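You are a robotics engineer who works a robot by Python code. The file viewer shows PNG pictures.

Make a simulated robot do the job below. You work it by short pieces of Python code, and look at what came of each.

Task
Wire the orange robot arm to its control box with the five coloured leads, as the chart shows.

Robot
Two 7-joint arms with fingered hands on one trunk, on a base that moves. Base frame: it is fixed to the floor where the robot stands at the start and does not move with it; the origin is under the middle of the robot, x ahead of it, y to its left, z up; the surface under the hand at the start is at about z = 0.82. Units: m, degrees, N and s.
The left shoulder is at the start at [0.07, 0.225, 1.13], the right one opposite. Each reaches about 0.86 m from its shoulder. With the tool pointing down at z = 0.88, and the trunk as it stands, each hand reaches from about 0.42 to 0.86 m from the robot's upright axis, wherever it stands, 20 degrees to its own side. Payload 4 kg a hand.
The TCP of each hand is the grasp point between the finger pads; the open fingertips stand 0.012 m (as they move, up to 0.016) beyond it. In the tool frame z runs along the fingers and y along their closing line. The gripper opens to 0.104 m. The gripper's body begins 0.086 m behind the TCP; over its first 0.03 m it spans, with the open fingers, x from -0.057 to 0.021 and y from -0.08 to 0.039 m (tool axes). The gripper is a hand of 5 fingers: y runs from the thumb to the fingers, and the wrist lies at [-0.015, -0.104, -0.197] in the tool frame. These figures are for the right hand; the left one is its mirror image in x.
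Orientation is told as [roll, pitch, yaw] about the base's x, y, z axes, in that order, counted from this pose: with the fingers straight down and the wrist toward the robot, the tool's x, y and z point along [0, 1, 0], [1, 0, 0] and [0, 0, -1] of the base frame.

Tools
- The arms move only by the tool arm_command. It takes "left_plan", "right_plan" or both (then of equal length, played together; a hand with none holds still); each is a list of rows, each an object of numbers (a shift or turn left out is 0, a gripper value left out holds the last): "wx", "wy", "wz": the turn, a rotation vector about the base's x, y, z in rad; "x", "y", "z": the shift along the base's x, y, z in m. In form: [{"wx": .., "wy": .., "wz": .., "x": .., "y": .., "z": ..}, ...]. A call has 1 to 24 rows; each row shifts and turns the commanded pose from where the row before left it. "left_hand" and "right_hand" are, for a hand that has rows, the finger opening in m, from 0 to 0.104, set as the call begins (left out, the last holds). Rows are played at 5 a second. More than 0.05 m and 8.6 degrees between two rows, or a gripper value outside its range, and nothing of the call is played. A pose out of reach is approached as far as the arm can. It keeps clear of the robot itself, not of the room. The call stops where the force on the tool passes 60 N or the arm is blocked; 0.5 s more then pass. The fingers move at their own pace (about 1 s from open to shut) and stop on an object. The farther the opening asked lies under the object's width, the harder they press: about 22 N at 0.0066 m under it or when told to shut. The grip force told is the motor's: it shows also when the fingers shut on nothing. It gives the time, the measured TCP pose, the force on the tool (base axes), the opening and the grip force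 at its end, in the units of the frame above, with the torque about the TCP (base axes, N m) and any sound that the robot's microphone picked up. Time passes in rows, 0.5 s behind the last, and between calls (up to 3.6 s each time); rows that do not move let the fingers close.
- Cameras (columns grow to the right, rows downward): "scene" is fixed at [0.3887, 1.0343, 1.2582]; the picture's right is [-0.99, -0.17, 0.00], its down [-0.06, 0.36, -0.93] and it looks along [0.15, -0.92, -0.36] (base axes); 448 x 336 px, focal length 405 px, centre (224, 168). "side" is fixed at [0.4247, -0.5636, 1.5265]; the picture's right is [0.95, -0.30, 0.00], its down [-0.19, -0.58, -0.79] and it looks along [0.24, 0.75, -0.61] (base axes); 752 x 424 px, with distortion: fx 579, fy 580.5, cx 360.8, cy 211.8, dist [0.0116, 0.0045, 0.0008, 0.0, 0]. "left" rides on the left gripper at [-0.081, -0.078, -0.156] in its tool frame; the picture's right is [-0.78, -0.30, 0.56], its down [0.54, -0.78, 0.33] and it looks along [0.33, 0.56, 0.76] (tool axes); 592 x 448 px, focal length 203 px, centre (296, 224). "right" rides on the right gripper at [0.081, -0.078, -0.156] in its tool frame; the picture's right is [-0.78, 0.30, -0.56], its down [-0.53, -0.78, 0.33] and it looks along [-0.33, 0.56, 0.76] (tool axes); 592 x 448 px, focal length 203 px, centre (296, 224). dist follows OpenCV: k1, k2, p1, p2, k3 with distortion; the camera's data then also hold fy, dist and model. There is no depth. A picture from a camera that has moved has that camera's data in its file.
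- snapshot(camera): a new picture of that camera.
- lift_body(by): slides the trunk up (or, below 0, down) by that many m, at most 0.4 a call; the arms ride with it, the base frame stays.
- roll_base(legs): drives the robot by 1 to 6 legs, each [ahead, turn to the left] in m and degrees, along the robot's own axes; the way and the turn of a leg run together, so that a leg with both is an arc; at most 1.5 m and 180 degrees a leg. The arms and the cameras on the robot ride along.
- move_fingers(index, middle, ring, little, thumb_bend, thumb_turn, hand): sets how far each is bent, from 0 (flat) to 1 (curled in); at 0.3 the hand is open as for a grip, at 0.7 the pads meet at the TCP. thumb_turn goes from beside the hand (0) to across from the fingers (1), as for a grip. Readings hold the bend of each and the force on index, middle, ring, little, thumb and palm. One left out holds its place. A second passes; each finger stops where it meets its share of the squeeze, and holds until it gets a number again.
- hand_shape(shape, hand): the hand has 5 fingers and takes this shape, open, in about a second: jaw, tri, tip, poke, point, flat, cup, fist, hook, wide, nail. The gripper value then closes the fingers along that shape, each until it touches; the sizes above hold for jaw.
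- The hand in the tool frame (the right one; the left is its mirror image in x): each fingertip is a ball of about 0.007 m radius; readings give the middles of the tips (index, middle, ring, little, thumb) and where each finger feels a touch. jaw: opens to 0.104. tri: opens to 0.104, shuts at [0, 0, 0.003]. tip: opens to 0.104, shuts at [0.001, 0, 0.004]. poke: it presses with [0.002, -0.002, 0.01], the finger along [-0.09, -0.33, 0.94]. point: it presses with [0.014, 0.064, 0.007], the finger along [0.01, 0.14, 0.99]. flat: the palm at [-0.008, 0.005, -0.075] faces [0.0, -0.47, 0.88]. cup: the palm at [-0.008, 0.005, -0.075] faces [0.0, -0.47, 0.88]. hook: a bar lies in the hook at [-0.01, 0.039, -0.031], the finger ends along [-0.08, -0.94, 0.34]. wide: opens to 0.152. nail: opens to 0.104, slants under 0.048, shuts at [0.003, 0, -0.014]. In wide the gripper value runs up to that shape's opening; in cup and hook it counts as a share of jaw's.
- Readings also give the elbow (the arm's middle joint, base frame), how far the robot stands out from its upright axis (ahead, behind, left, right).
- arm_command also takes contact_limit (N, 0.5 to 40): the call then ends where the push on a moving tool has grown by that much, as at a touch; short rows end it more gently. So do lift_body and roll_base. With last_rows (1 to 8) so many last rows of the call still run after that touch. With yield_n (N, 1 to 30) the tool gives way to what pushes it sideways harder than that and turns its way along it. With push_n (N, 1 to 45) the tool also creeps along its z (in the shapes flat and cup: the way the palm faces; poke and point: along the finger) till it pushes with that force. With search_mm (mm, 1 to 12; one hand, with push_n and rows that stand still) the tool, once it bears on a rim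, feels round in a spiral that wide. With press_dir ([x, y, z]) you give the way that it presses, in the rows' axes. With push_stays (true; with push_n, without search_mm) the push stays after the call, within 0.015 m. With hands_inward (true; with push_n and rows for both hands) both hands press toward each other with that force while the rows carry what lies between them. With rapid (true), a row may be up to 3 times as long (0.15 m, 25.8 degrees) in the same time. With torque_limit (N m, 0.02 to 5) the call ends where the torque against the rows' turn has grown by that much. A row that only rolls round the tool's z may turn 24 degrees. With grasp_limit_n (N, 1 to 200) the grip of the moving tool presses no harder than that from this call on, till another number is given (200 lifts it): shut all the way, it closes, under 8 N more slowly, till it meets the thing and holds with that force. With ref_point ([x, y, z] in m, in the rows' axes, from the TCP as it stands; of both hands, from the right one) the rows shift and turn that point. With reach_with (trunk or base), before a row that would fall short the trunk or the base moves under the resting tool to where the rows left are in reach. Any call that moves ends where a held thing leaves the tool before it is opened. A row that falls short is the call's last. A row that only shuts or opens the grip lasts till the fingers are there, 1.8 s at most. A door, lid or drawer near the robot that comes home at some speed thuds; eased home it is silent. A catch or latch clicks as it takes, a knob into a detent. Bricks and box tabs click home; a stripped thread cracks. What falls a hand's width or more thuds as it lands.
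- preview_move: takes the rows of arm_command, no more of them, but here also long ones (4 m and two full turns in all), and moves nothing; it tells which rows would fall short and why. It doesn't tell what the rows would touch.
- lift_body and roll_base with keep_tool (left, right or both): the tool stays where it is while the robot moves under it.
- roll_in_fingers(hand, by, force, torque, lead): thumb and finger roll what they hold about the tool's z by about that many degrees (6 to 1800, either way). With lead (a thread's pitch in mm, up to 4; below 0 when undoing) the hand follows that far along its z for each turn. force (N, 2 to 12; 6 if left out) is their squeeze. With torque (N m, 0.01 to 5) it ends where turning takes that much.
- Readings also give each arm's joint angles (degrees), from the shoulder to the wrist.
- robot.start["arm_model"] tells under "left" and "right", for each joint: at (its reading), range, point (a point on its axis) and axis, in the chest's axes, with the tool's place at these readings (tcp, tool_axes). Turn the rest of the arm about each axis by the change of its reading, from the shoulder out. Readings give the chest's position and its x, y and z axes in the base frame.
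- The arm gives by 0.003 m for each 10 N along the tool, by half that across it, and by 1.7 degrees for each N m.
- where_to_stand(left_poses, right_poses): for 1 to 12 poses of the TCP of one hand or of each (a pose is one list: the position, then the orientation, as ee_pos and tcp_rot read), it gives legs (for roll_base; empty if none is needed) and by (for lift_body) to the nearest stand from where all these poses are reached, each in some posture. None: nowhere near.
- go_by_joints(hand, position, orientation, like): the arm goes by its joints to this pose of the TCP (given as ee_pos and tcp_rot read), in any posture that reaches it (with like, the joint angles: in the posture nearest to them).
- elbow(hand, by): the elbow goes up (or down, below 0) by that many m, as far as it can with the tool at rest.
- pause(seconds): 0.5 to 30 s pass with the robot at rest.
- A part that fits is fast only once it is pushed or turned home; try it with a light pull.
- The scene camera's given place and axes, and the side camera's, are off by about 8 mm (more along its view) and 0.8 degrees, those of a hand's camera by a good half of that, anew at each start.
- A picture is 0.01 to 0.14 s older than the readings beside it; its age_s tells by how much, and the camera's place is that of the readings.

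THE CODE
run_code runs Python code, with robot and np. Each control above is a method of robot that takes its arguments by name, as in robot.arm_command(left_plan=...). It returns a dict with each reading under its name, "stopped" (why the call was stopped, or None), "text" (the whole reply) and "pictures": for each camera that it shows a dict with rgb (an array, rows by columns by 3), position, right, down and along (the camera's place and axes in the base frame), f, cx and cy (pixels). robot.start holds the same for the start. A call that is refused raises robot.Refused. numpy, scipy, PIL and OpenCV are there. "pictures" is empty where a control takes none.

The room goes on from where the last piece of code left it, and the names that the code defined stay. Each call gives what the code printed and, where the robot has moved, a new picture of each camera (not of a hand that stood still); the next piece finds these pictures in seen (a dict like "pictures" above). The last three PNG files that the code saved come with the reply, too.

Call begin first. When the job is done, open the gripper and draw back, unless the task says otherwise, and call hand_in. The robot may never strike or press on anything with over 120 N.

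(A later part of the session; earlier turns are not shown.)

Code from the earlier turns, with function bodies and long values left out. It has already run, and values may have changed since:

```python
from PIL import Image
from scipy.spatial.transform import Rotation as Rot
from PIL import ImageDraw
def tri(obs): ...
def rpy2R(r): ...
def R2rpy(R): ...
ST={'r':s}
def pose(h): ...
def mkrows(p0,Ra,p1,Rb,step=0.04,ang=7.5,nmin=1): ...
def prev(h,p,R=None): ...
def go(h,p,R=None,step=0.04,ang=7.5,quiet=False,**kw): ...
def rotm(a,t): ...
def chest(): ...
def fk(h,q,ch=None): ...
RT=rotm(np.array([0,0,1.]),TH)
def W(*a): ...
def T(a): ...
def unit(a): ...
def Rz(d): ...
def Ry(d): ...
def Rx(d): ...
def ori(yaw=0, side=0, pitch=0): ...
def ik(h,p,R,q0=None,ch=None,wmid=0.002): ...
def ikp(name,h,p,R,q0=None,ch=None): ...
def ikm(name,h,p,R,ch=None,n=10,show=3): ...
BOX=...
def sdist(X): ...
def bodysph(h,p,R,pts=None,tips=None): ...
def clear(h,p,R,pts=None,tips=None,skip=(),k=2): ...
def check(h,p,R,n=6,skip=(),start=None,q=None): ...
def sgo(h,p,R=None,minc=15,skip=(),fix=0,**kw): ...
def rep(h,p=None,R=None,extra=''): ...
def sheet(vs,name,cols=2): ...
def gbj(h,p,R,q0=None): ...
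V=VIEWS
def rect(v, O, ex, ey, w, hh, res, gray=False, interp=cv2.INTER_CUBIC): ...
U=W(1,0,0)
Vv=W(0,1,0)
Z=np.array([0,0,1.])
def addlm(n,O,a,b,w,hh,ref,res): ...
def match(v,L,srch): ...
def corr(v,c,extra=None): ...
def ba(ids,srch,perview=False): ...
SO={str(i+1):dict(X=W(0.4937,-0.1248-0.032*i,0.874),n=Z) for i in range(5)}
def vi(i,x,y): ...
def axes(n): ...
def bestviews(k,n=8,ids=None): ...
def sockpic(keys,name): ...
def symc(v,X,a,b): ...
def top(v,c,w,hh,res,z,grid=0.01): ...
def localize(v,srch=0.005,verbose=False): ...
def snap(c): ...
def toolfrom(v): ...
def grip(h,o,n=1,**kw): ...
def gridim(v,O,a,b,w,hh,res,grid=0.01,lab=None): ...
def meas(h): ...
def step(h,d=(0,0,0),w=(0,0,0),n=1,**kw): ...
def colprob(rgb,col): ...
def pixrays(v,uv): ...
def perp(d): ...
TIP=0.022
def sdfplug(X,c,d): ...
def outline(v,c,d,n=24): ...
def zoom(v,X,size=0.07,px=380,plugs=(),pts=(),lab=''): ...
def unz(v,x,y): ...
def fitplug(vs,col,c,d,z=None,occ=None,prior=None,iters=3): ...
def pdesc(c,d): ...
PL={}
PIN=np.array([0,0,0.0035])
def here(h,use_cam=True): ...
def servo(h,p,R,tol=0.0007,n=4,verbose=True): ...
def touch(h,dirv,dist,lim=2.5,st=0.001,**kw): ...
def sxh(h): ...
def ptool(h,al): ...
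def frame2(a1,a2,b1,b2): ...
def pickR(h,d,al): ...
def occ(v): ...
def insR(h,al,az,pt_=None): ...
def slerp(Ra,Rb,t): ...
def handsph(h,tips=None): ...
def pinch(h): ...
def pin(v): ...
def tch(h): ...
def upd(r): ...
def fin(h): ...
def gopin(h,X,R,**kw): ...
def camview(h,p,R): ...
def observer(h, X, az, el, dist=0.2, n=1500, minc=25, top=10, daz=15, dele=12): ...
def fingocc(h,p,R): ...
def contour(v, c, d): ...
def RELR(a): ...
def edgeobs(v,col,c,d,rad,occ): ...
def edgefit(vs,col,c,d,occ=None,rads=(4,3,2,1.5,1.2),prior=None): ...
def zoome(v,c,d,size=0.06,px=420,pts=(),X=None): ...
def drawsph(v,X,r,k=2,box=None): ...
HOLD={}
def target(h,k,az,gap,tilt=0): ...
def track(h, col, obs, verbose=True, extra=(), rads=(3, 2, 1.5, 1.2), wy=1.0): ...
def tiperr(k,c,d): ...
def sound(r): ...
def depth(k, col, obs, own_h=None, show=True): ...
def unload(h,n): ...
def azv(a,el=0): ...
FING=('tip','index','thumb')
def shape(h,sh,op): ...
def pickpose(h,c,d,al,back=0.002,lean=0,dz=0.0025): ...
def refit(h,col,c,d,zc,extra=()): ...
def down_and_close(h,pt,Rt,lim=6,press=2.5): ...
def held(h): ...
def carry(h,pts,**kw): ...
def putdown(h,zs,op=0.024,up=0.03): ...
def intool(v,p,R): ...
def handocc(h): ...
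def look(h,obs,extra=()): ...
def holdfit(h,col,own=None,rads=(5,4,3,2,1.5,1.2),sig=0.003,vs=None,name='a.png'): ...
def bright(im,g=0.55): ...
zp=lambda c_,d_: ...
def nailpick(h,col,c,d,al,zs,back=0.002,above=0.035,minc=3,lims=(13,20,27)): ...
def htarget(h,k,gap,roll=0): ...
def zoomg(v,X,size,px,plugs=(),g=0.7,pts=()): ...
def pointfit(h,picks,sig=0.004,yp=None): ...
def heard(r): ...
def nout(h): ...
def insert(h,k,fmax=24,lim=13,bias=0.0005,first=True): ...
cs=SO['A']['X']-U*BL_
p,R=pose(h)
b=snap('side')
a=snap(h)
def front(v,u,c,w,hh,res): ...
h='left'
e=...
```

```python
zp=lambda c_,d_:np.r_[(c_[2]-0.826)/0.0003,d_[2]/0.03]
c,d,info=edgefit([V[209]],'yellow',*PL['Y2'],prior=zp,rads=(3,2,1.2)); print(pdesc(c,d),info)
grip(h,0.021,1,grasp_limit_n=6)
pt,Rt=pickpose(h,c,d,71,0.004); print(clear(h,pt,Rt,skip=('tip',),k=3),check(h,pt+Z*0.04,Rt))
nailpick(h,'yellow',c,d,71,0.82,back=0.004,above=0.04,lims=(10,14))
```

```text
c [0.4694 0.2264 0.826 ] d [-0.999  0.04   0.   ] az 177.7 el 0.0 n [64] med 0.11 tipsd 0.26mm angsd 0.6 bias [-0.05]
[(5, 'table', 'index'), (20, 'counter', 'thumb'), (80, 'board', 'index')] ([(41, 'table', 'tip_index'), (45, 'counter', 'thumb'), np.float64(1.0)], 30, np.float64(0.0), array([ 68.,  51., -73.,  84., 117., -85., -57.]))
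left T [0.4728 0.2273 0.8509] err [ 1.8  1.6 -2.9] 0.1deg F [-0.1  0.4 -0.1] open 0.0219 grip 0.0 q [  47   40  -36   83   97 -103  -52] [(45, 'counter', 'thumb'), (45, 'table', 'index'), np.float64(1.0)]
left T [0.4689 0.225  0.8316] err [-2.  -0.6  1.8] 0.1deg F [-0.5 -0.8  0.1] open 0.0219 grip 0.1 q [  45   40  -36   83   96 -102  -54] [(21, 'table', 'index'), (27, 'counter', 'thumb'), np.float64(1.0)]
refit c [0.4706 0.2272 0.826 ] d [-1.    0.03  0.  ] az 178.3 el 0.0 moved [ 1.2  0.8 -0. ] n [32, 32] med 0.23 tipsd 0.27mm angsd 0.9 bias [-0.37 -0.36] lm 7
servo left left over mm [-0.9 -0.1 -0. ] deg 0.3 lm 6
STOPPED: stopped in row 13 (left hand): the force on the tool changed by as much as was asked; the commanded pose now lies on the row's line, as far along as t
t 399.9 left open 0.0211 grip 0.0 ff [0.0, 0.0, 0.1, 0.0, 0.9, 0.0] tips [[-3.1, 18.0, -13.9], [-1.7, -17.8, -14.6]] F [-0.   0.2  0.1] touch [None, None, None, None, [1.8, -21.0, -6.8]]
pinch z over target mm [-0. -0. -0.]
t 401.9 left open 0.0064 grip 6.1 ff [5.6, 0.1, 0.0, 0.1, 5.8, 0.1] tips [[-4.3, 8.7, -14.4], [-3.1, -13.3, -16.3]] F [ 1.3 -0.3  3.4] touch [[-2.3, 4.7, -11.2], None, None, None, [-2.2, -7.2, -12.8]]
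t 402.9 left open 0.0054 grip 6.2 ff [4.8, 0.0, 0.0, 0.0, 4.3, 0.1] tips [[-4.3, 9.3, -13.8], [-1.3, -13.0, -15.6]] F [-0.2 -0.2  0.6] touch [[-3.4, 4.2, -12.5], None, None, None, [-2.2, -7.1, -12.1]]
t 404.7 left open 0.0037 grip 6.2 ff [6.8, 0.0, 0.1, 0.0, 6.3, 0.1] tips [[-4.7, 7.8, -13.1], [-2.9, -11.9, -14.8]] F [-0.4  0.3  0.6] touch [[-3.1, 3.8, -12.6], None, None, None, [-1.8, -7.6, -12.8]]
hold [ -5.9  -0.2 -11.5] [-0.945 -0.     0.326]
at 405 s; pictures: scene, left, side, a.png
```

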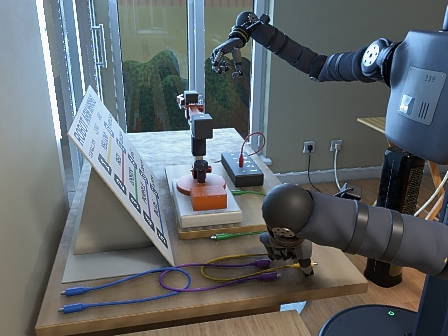

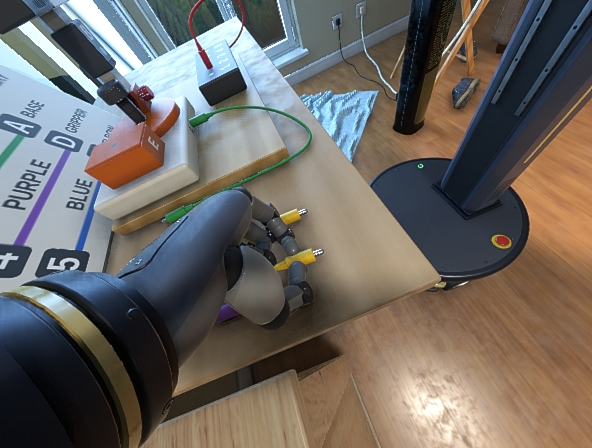

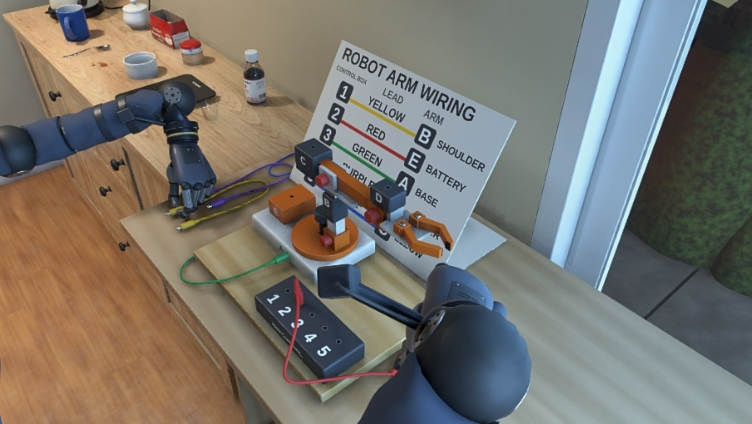

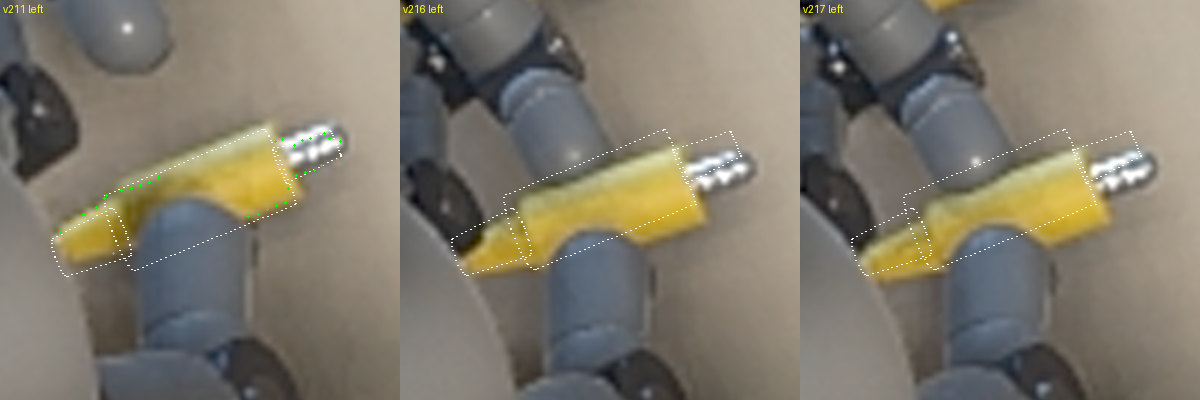

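```python
def ownfit(h,col,yp=None,rads=(4,3,2,1.2),vs=(),show=True,name='a.png',v=None):
    v=snap(h) if v is None else v
    own=intool(v,*toolfrom(v)); ct,dt=HOLD[h]
    t=np.array(ST['r'][h+'_fingertips']); ym=(t[0][1]+t[4][1])/2 if yp is None else yp
    pr=lambda cc,dd:np.r_[(cc-ct)/0.003*0.35,(dd-dt)/0.15*0.35,(cc[1]+0.0022)/0.0007*0.35,dd[1]/0.04*0.35]
    c,d,info=edgefit([own]+list(vs),col,ct,dt,handocc(h),rads=rads,prior=pr); HOLD[h]=(c,d)
    print('hold',(c*1000).round(1),d.round(3),'alpha %.1f'%np.degrees(np.arctan2(d[0]*sxh(h),d[2])),'tip moved',((c+d*TIP-ct-dt*TIP)*1000).round(1),info)
    ims=[bright(zoome(x,c,d,0.06,360),0.75) for x in [own]+list(vs)]
    if show: sheet(ims,name,min(3,len(ims)))
    return ims
HOLD[h]=(HOLD[h][0]+np.array([-0.001,-0.002,0.001]),HOLD[h][1]); ownfit(h,'yellow')
p,R=pose(h); print(check(h,W(0.35,0.2,0.86),R))
ok=carry(h,[(W(0.43,0.22,0.85),R),(W(0.34,0.20,0.855),R)])
ownfit(h,'yellow')
```

```text
hold [-6.1 -2.2 -8.3] [-0.9   -0.01   0.436] alpha 64.2 tip moved [ 1.9 -0.2  4.6] n [38] med 0.13 tipsd 2.44mm angsd 5.1 bias [-0.4]
([(13, 'table', 'tip_index'), (40, 'counter', 'thumb'), np.float64(0.17)], 26, np.float64(0.0), array([ 56.,  65., -66., 115., 114., -76., -44.]))
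left T [0.4261 0.2211 0.8338] err [-1.4  1.7 -1.5] 0.2deg F [ 0.1  0.5 -0.7] open 0.0042 grip 6.4 q [ 38  45 -34  95  98 -99 -48] [(12, 'table', 'index'), (31, 'counter', 'thumb'), np.float64(0.17)]
left T [0.3369 0.1987 0.8409] err [-0.7 -0.7  0.6] 0.5deg F [ 0.3  0.1 -0.4] open 0.0042 grip 6.2 q [ 26  53 -30 116 100 -91 -39] [(26, 'table', 'index'), (71, 'counter', 'thumb'), np.float64(0.17)]
t 409.1 left open 0.0042 grip 6.2 ff [6.0, 0.0, 0.0, 0.0, 5.6, 0.0] tips [[-4.7, 7.8, -13.1], [-2.9, -11.9, -14.8]] F [ 0.3  0.1 -0.4] touch [[-2.7, 4.0, -12.7], None, None, None, [-2.7, -6.8, -12.2]]
hold [-5.9 -2.1 -7.1] [-0.788  0.058  0.614] alpha 52.1 tip moved [2.7 1.6 5.2] n [31] med 0.11 tipsd 2.24mm angsd 4.9 bias [-0.72]
at 409 s; pictures: scene, left, side, a.png
```

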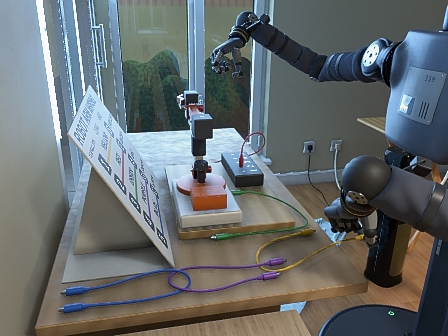

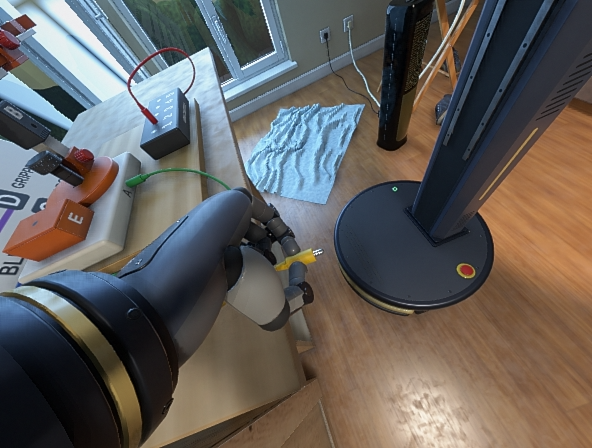

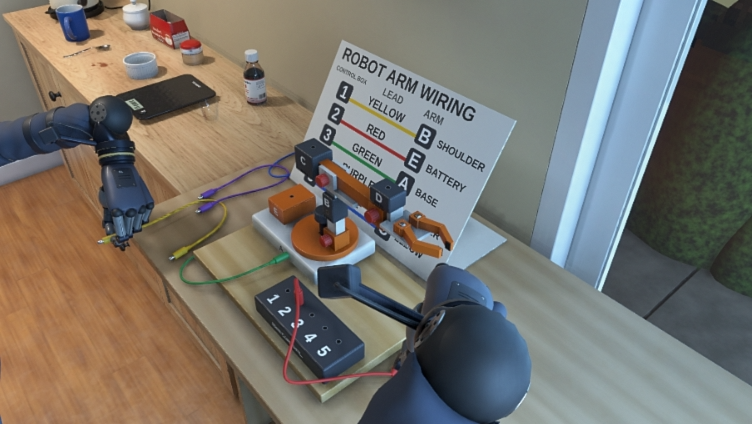

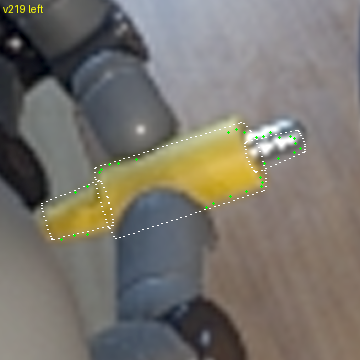

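```python
HOLD[h]=(np.array([-0.0068,-0.0022,-0.0103]),ptool(h,71))
b=snap('side'); e=snap('right')
sheet([top(b,(0.52,0.15),0.3,0.36,0.0005,0.826,0.02),top(e,(0.52,0.15),0.3,0.36,0.0005,0.826,0.02)],'a.png',2)
```

```text
at 411 s; pictures: a.png
```

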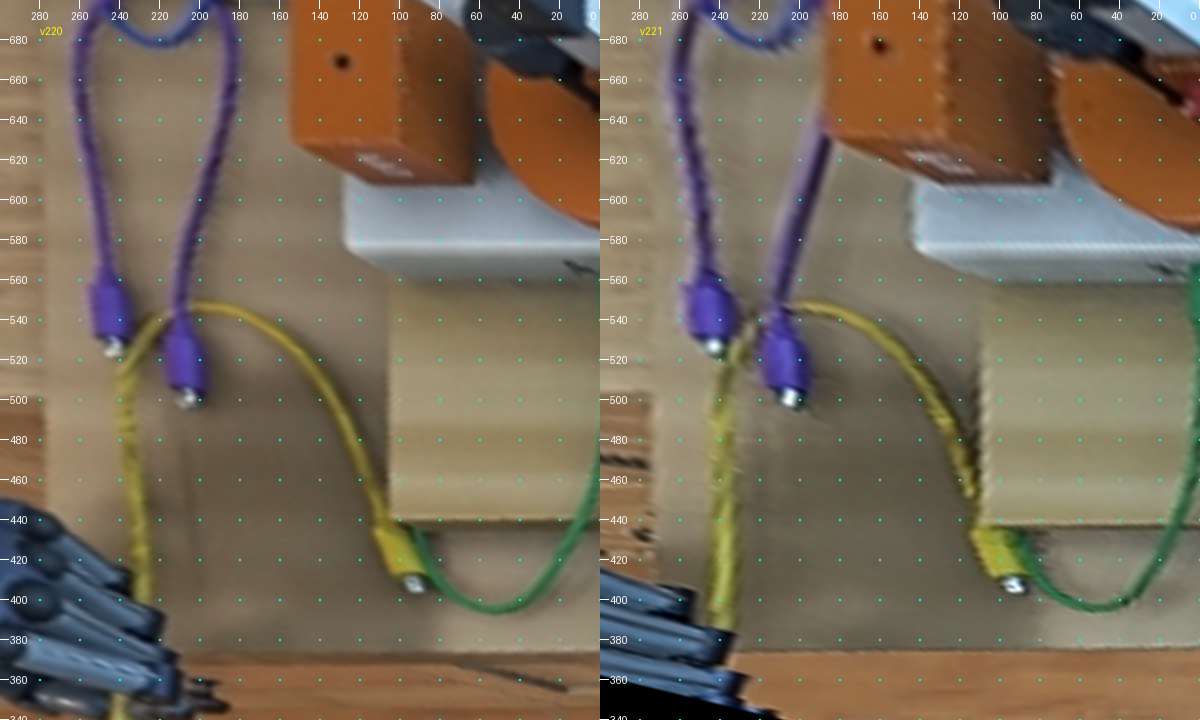

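```python
Rpick=pose(h)[1]
def Bpose(roll,gap):
    ct,dt=HOLD[h]; zd=W(0,-np.sin(np.radians(roll)),-np.cos(np.radians(roll)))
    Rr=frame2(dt,np.array([0,0,1.]),U,zd); return SO['B']['X']-U*gap-Rr@(ct+dt*TIP),Rr
pB,RB=Bpose(76,0.02)
w=Rot.from_matrix(RB@Rpick.T).as_rotvec(); print(T(w),np.degrees(np.linalg.norm(w)))
ax=unit(w); ang=np.linalg.norm(w)
if np.cross(ax,Rpick@HOLD[h][1])[2]<0: ax=-ax; ang=2*np.pi-ang
Rflip=lambda t:Rot.from_rotvec(ax*ang*t).as_matrix()@Rpick
print(T(ax),np.degrees(ang),[T(Rflip(t)@HOLD[h][1]).round(2).tolist() for t in(0,.25,.5,.75,1)])
ok=carry(h,[(W(0.32,0.185,0.93),Rflip(0.12))])
b=snap('side'); sheet([top(b,(0.52,0.15),0.3,0.36,0.0005,0.826,0.02)],'a.png',1)
```

```text
[-0.0265 -1.9298 -2.4479] 178.60376116481333
[0.0085 0.6191 0.7853] 181.39623883518667 [[-1.0, 0.03, -0.0], [-0.72, -0.54, 0.44], [-0.01, -0.78, 0.63], [0.7, -0.56, 0.44], [1.0, -0.0, 0.0]]
left T [0.3166 0.181  0.917 ] err [ 2.  -2.1  0.8] 0.4deg F [-0.5  0.2 -0.1] open 0.0044 grip 6.4 q [ 29  57 -25 122 111 -89 -12] [(49, 'table', 'c_ring'), (95, 'board', 'c_little'), np.float64(0.17)]
t 413.0 left open 0.0044 grip 6.4 ff [6.9, 0.0, 0.1, 0.0, 6.5, 0.0] tips [[-4.7, 7.8, -13.1], [-3.6, -13.4, -14.7]] F [-0.5  0.2 -0.1] touch [[-1.7, 2.6, -10.9], None, None, None, [-1.6, -6.9, -11.8]]
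at 413 s; pictures: scene, left, side, a.png
```

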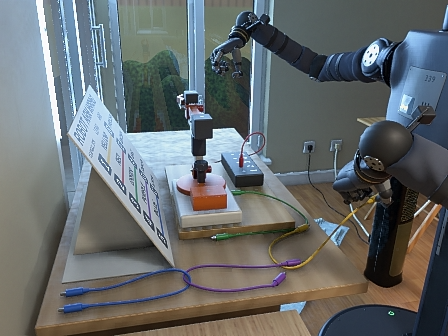

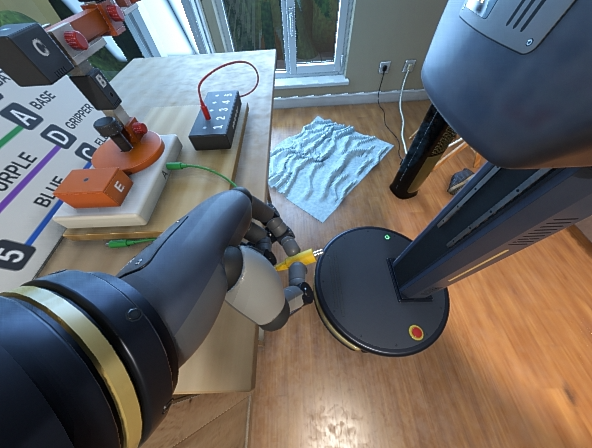

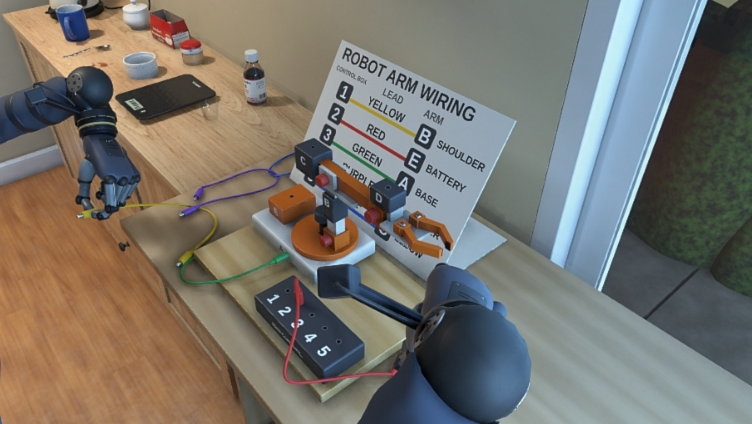

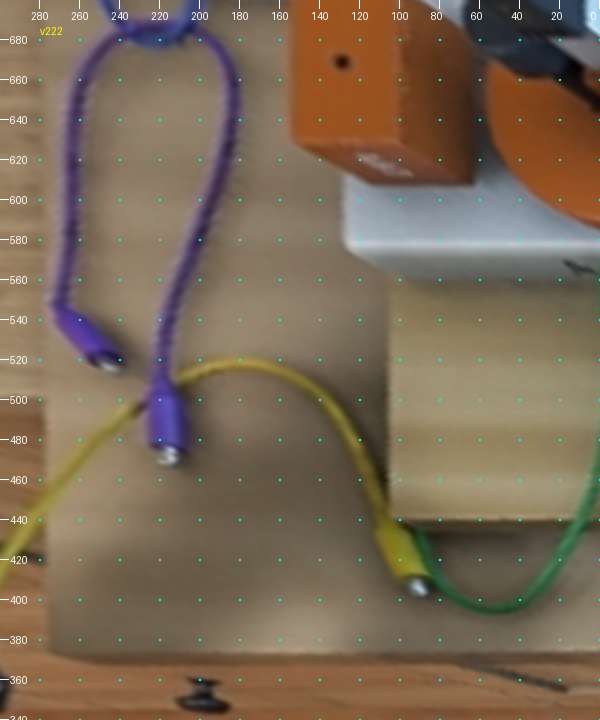

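```python
ok=carry(h,[(W(0.315,0.18,0.98),Rflip(0.2))])
b=snap('side'); sheet([zoom(b,W(0.48,0.18,0.86),0.3,600),zoom(snap('scene'),W(0.48,0.18,0.86),0.3,600)],'a.png',2)
```

```text
left T [0.3072 0.1778 0.9652] err [-0.8  0.9 -2. ] 0.1deg F [0.2 0.6 0.7] open 0.0044 grip 6.1 q [ 31  61 -22 124 118 -86   4] [(108, 'table', 'c_little'), (133, 'board', 'c_little'), np.float64(0.17)]
t 415.9 left open 0.0044 grip 6.1 ff [6.9, 0.0, 0.0, 0.1, 6.4, 0.1] tips [[-4.7, 7.8, -13.1], [-3.6, -13.4, -14.7]] F [0.2 0.6 0.7] touch [[-1.8, 2.5, -10.8], None, None, None, [-2.1, -6.5, -12.3]]
at 416 s; pictures: scene, left, side, a.png
```

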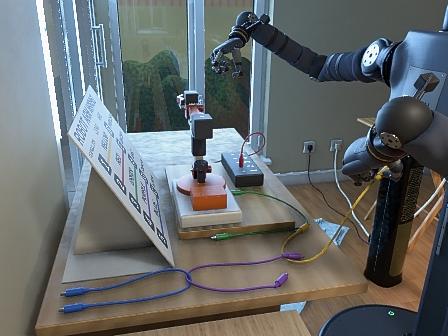

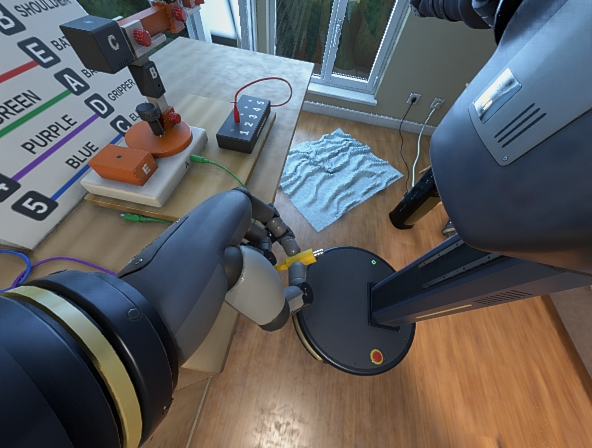

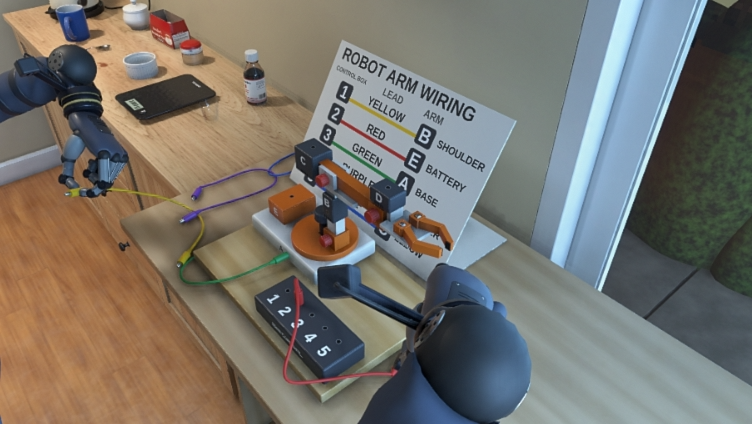

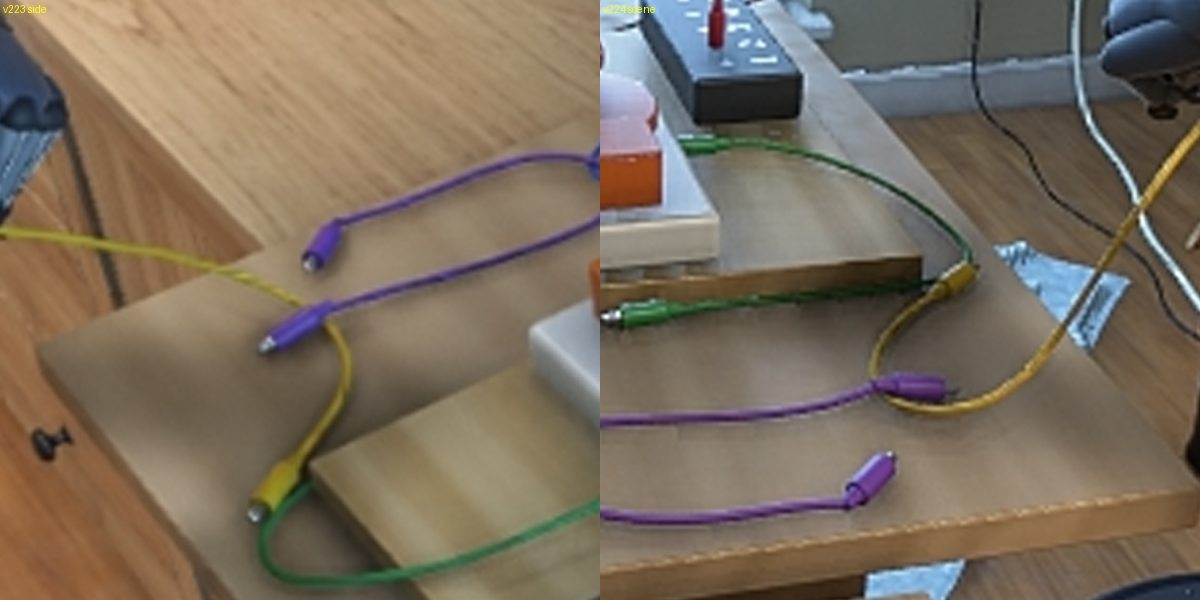

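```python
ok=carry(h,[(W(0.34,0.17,1.07),Rflip(0.4))],step=0.01)
b=snap('side'); sheet([zoom(b,W(0.48,0.18,0.88),0.34,600),zoom(snap('scene'),W(0.48,0.18,0.88),0.34,600)],'a.png',2)
```

```text
left T [0.3308 0.1624 1.0629] err [-0.3 -0.5  2.5] 0.2deg F [ 0.5 -0.3 -0.1] open 0.0044 grip 6.5 q [ 42  66 -21 123 126 -81  44] [(151, 'table', 'c_little'), (173, 'board', 'c_little'), np.float64(0.17)]
t 418.6 left open 0.0044 grip 6.5 ff [7.0, 0.0, 0.0, 0.0, 6.6, 0.0] tips [[-4.7, 7.8, -13.1], [-3.6, -13.4, -14.7]] F [ 0.5 -0.3 -0.1] touch [[-2.0, 2.2, -11.8], None, None, None, [-3.5, -6.9, -11.4]]
at 419 s; pictures: scene, left, side, a.png
```

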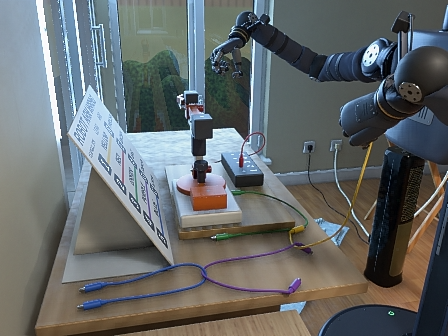

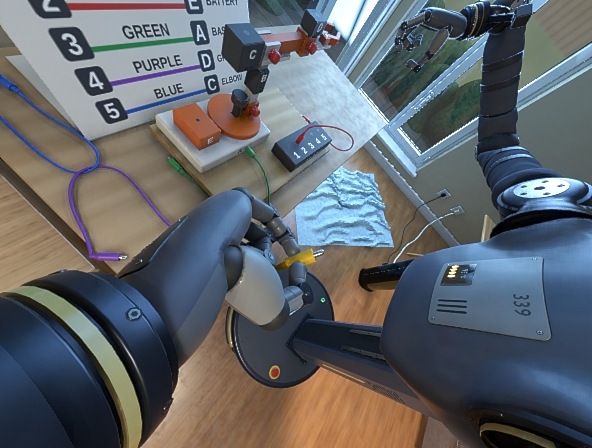

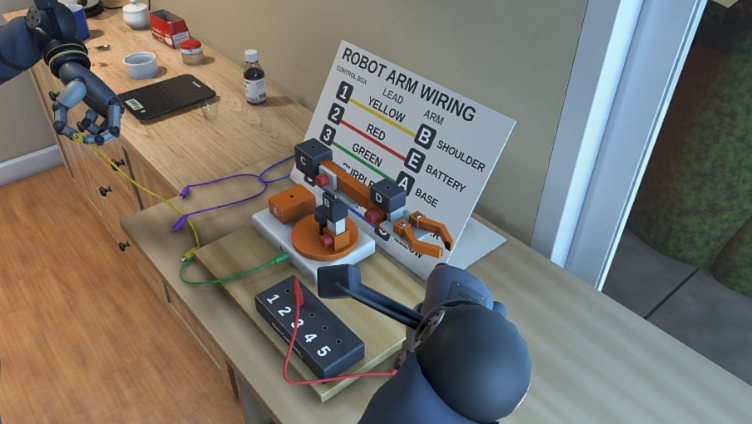

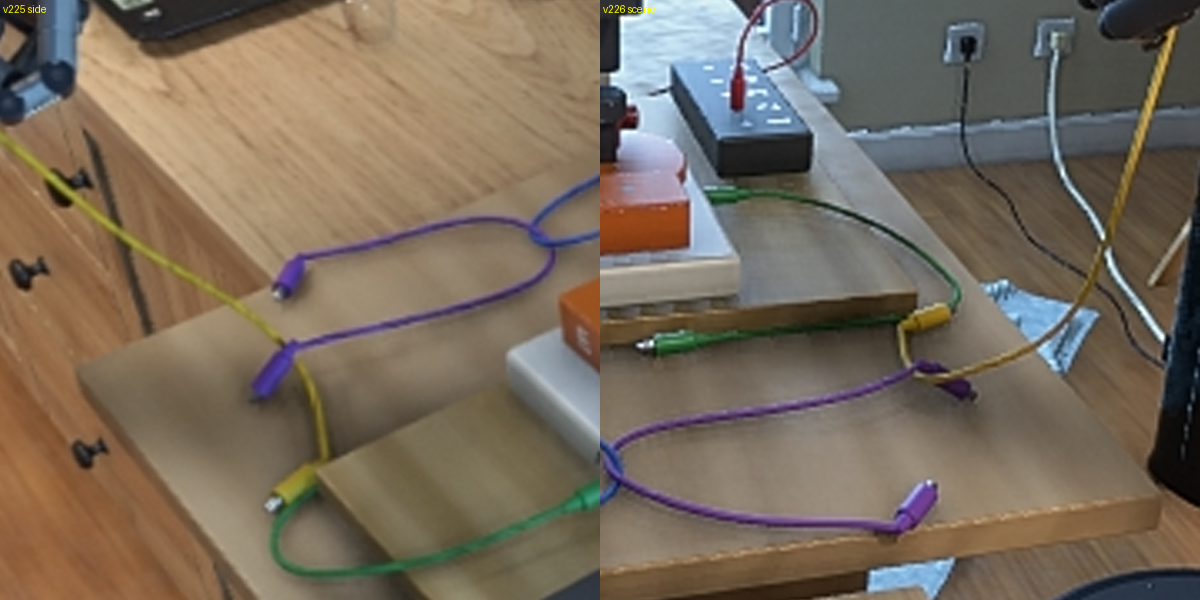

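```python
ok=carry(h,[(W(0.33,0.27,0.96),Rflip(0.2))],step=0.01)
a=snap(h); b=snap('side')
sheet([top(b,(0.56,0.17),0.3,0.42,0.0005,0.823,0.02),top(a,(0.56,0.17),0.3,0.42,0.0005,0.823,0.02)],'a.png',2)
for yaw,side in((30,30),(45,20),(60,10),(30,45)):
    Rt=ori(yaw,side,0); pt=W(0.54,0.19,0.83)-Rt@PIN; q,e,mg,pts=ik('right',pt,Rt); print(yaw,side,clear('right',pt,Rt,pts,skip=FING,k=3),round(mg),e.round(1),q.round())
```

```text
left T [0.3218 0.2669 0.9451] err [-1.2 -0.  -2.1] 0.5deg F [ 0.2 -0.7  0.5] open 0.0044 grip 6.4 q [ 19  70 -13 113 124 -92 -14] [(121, 'table', 'c_little'), (143, 'counter', 'c_little'), np.float64(1.0)]
t 422.6 left open 0.0044 grip 6.4 ff [6.7, 0.1, 0.0, 0.1, 6.4, 0.1] tips [[-4.7, 7.8, -13.1], [-3.6, -13.4, -14.7]] F [ 0.2 -0.7  0.5] touch [[-1.3, 2.4, -10.9], None, None, None, [-2.2, -7.4, -12.4]]
30 30 [(-24, 'cab', 'elbow'), (18, 'E', 'palm'), (20, 'table', 'c_little')] 28 0.0 [ 64.   5. -77.  76.  59. -47.  48.]
45 20 [(-7, 'cab', 'elbow'), (30, 'table', 'c_ring'), (38, 'E', 'heel')] 25 0.0 [ 68.   2. -79.  69.  70. -51.  26.]
60 10 [(6, 'cab', 'elbow'), (33, 'table', 'c_mid'), (49, 'Cbox', 'fore')] 21 0.0 [ 71.  -2. -80.  65.  75. -54.   6.]
30 45 [(-53, 'cab', 'fore'), (-2, 'base', 'palm'), (0, 'E', 'heel')] 31 0.0 [ 58.   8. -72.  73.  75. -39.  36.]
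at 423 s; pictures: scene, left, side, a.png
```

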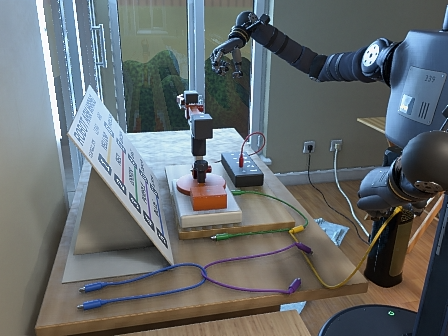

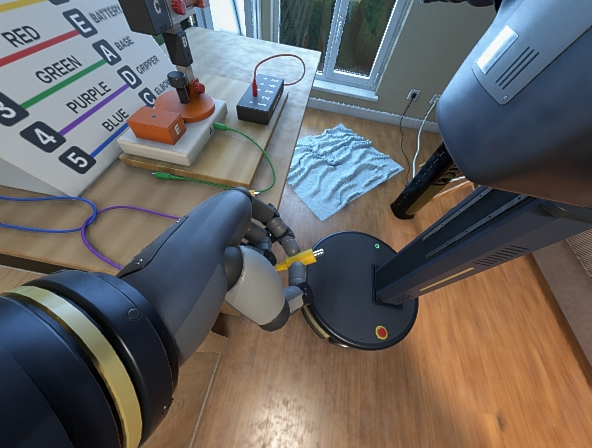

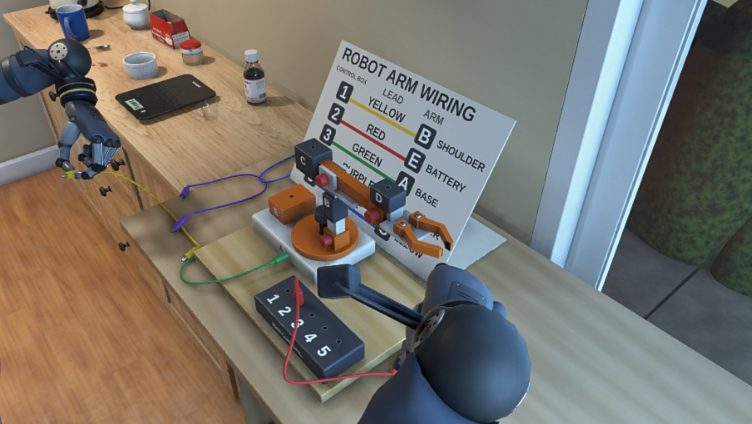

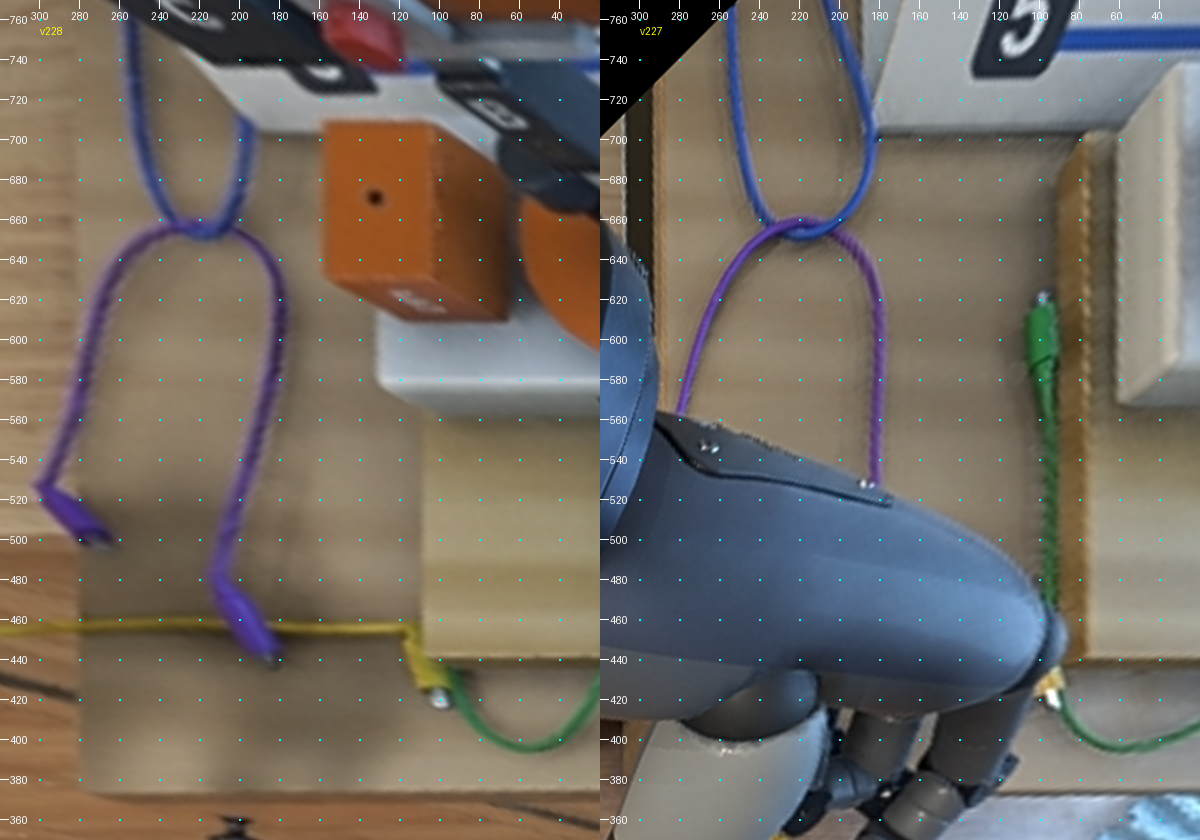

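```python
ok=carry(h,[(W(0.25,0.24,0.95),Rflip(0.2))],step=0.01)
b=snap('side'); sheet([zoom(b,W(0.48,0.18,0.85),0.26,600),zoom(snap('scene'),W(0.48,0.18,0.85),0.26,600)],'a.png',2)
```

```text
left T [0.2448 0.2369 0.9382] err [ 1.8 -0.   1. ] 0.2deg F [ 0.4 -0.5 -0.3] open 0.0045 grip 6.1 q [-17  74  17 130 124 -82 -12] [(117, 'table', 'c_little'), (150, 'counter', 'c_little'), np.float64(0.17)]
t 424.8 left open 0.0045 grip 6.1 ff [6.5, 0.1, 0.0, 0.1, 6.0, 0.0] tips [[-4.7, 7.8, -13.1], [-3.2, -12.2, -14.9]] F [ 0.4 -0.5 -0.3] touch [[-2.3, 2.7, -10.9], None, None, None, [-3.3, -7.5, -11.6]]
at 425 s; pictures: scene, left, side, a.png
```

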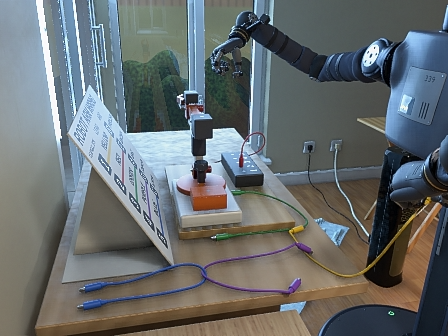

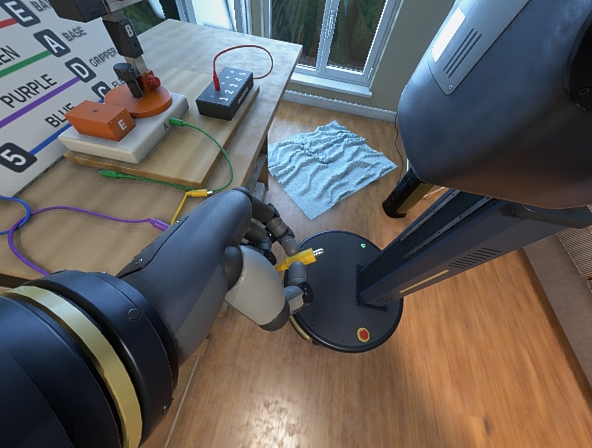

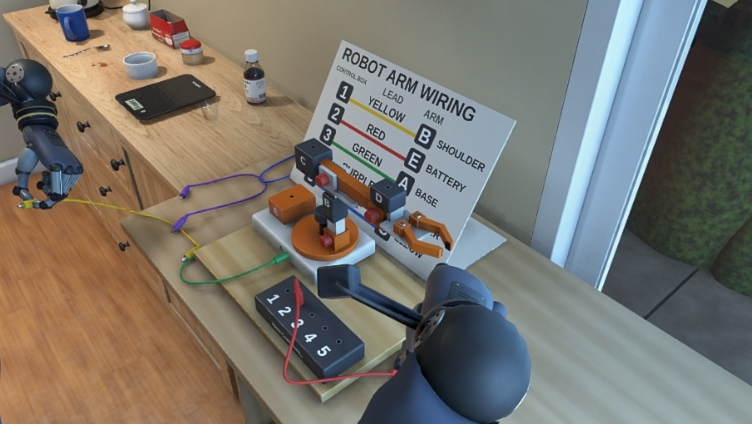

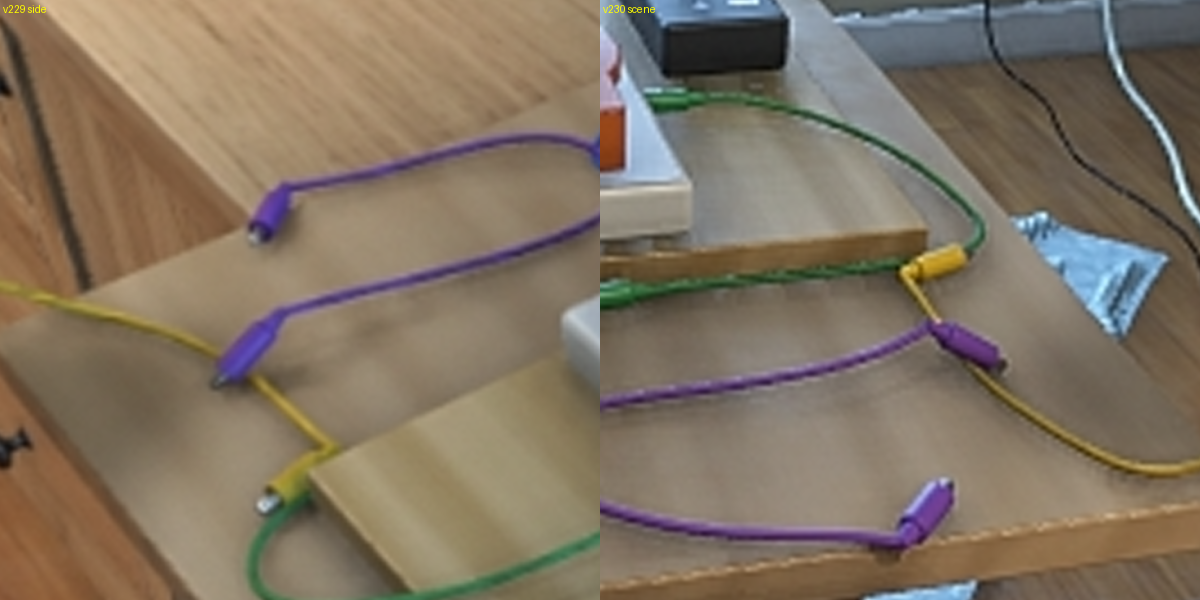

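```python
a=snap(h); b=V[229]
X=W(0.49,0.185,0.835)
sheet([zoomg(a,X,0.12,600,g=0.9),zoomg(b,X,0.12,600,g=0.9)],'a.png',2)
```

```text
at 425 s; pictures: a.png
```

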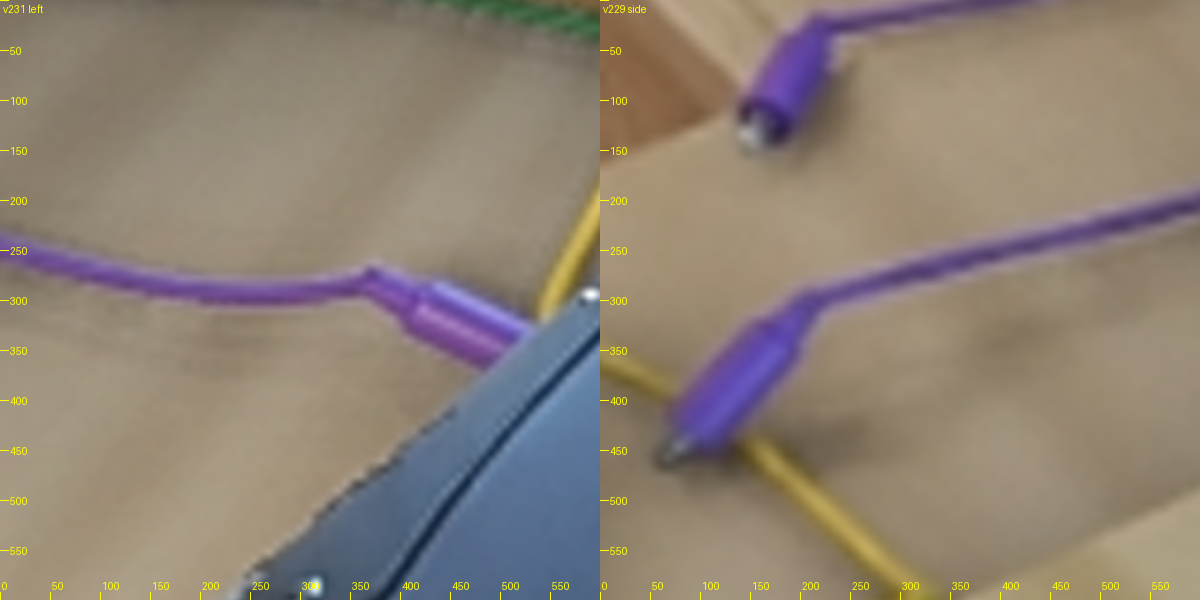

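```python
neck,e=tri([unz(a,370,278),unz(b,213,300)]); print(T(neck),e)
rear,e=tri([unz(a,420,305),unz(b,170,338)]); print(T(rear),e)
best=min(((tri([unz(a,200,292),unz(b,x,300-(x-213)*100/387)]),x) for x in range(220,590,5)),key=lambda t:t[0][1][0]); cab=best[0][0]; print(T(cab),best[0][1])
d0=unit(rear-neck); c,d,info=edgefit([a,b],'purple',rear+d0*0.013,d0,fingocc(h,*toolfrom(a)),rads=(3,2,1.2)); print(pdesc(c,d),info,T(c+d*TIP))
sheet([zoome(x,c,d,0.08) for x in(a,b)],'a.png',2)
for hh in(1.13,1.25):
  for yaw,side in((60,10),(80,0),(80,15),(95,10)):
    Rt=ori(yaw,side,0); pt=cab-Rt@PIN; q,e,mg,pts=ik('right',pt,Rt,ch=(np.array([0,0,hh]),RT)); print(hh,yaw,side,clear('right',pt,Rt,pts,skip=FING,k=3),round(mg),e.round(1),q.round())
```

```text
[0.4719 0.1822 0.8455] [0.2, 0.1]
[0.4628 0.1834 0.8406] [0.4, 0.2]
[0.509  0.1876 0.8346] [0.0, 0.0]
c [0.4529 0.1836 0.8331] d [-0.851  0.032 -0.525] az 177.8 el -31.6 n [40, 65] med 0.07 tipsd 0.53mm angsd 1.1 bias [-0.05 -0.04] [0.4342 0.1843 0.8216]
1.13 60 10 [(1, 'cab', 'elbow'), (38, 'table', 'c_mid'), (69, 'E', 'heel')] 25 0.0 [ 70.   2. -81.  75.  70. -55.  14.]
1.13 80 0 [(8, 'cab', 'elbow'), (40, 'table', 'c_mid'), (69, 'Cbox', 'fore')] 23 0.0 [ 71.  -0. -81.  72.  76. -56. -12.]
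1.13 80 15 [(6, 'cab', 'elbow'), (31, 'Cbox', 'fore'), (37, 'table', 'c_mid')] 19 0.0 [ 71.  -4. -77.  58.  94. -62. -23.]
1.13 95 10 [(17, 'cab', 'elbow'), (32, 'Cbox', 'fore'), (38, 'table', 'c_mid')] 15 0.0 [ 72.  -8. -77.  50.  99. -68. -42.]
1.25 60 10 [(38, 'table', 'c_mid'), (50, 'cab', 'fore'), (69, 'E', 'heel')] 21 0.0 [ 57.  -2. -80.  63.  64. -47.   3.]
1.25 80 0 [(40, 'table', 'c_mid'), (56, 'cab', 'fore'), (77, 'Cbox', 'fore')] 19 0.0 [ 58.  -4. -80.  60.  70. -49. -23.]
1.25 80 15 [(37, 'table', 'c_mid'), (39, 'Cbox', 'fore'), (50, 'E', 'flange')] 13 0.0 [ 60. -10. -76.  41.  91. -56. -38.]
1.25 95 10 [(38, 'table', 'c_mid'), (42, 'Cbox', 'fore'), (58, 'E', 'flange')] 7 0.0 [ 62. -16. -75.  31.  95. -63. -59.]
at 425 s; pictures: a.png
```

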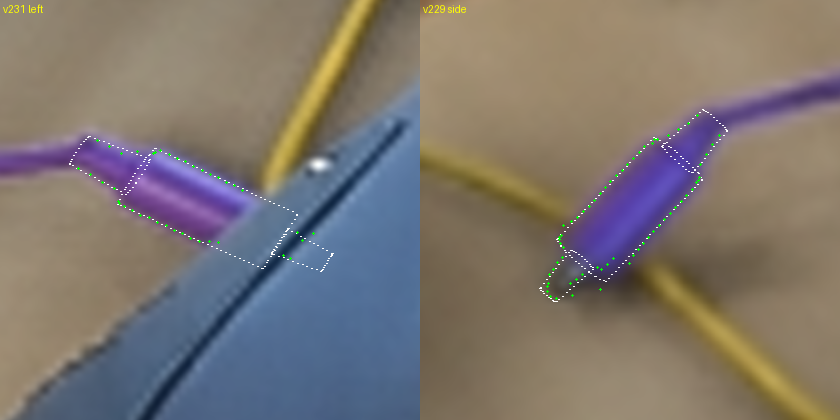

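```python
r=upd(robot.lift_body(by=0.1,keep_tool='both')); fin('left')
g='right'; grip(g,0.024,1,grasp_limit_n=6)
Rt=frame2(ptool(g,62),np.array([0,0,1.]),d,-Z); pt=c-d*0.003-Rt@pinch(g)+Z*0.001
sgo(g,W(0.44,-0.1,1.06),ori(60,10,0))
sgo(g,pt+Z*0.09,Rt)
sgo(g,pt+Z*0.025,Rt,minc=8)
a=snap(g); c2,d2,info=edgefit([a,b],'purple',c,d,fingocc(g,*toolfrom(a)),rads=(3,2,1.2)); print(pdesc(c2,d2),info,a['nlm'])
sheet([zoome(a,c2,d2,0.08)],'a.png',1)
```

```text
t 426.9 left open 0.0045 grip 5.8 ff [6.5, 0.0, 0.0, 0.1, 6.0, 0.1] tips [[-4.7, 7.8, -13.1], [-3.2, -12.2, -14.9]] F [-1.  -0.9 -0.4] touch [[-1.8, 2.4, -11.1], None, None, None, [-3.3, -6.6, -11.7]]
right T [ 0.4412 -0.1009  1.0611] err [ 1.2 -0.9  1.1] 0.4deg F [ 0.2  0.  -0.4] open 0.0232 grip 0.0 q [ 51  39 -36 118  82 -89   5] [(77, 'Dbox', 'c_little'), (91, 'grip', 'c_little'), np.float64(0.67)]
right T [0.4571 0.1855 0.9116] err [-1.9  1.4  0.4] 0.4deg F [-0.1 -0.1  0.2] open 0.0232 grip 0.0 q [ 54  -1 -67  82  58 -68 -19] [(80, 'cab', 'elbow'), (94, 'other', 'index'), np.float64(1.0)]
right T [0.4606 0.1839 0.8448] err [ 1.7 -0.1 -1.4] 0.2deg F [-0.3 -0.5  0. ] open 0.0232 grip 0.1 q [ 49  -2 -69  76  56 -62 -25] [(33, 'table', 'tip_index'), (41, 'cab', 'fore'), np.float64(1.0)]
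c [0.4528 0.1817 0.8348] d [-0.861  0.041 -0.507] az 177.3 el -30.5 n [54, 42] med 0.12 tipsd 0.94mm angsd 2.9 bias [-0.08 -0.01] 0
at 433 s; pictures: scene, right, side, a.png
```

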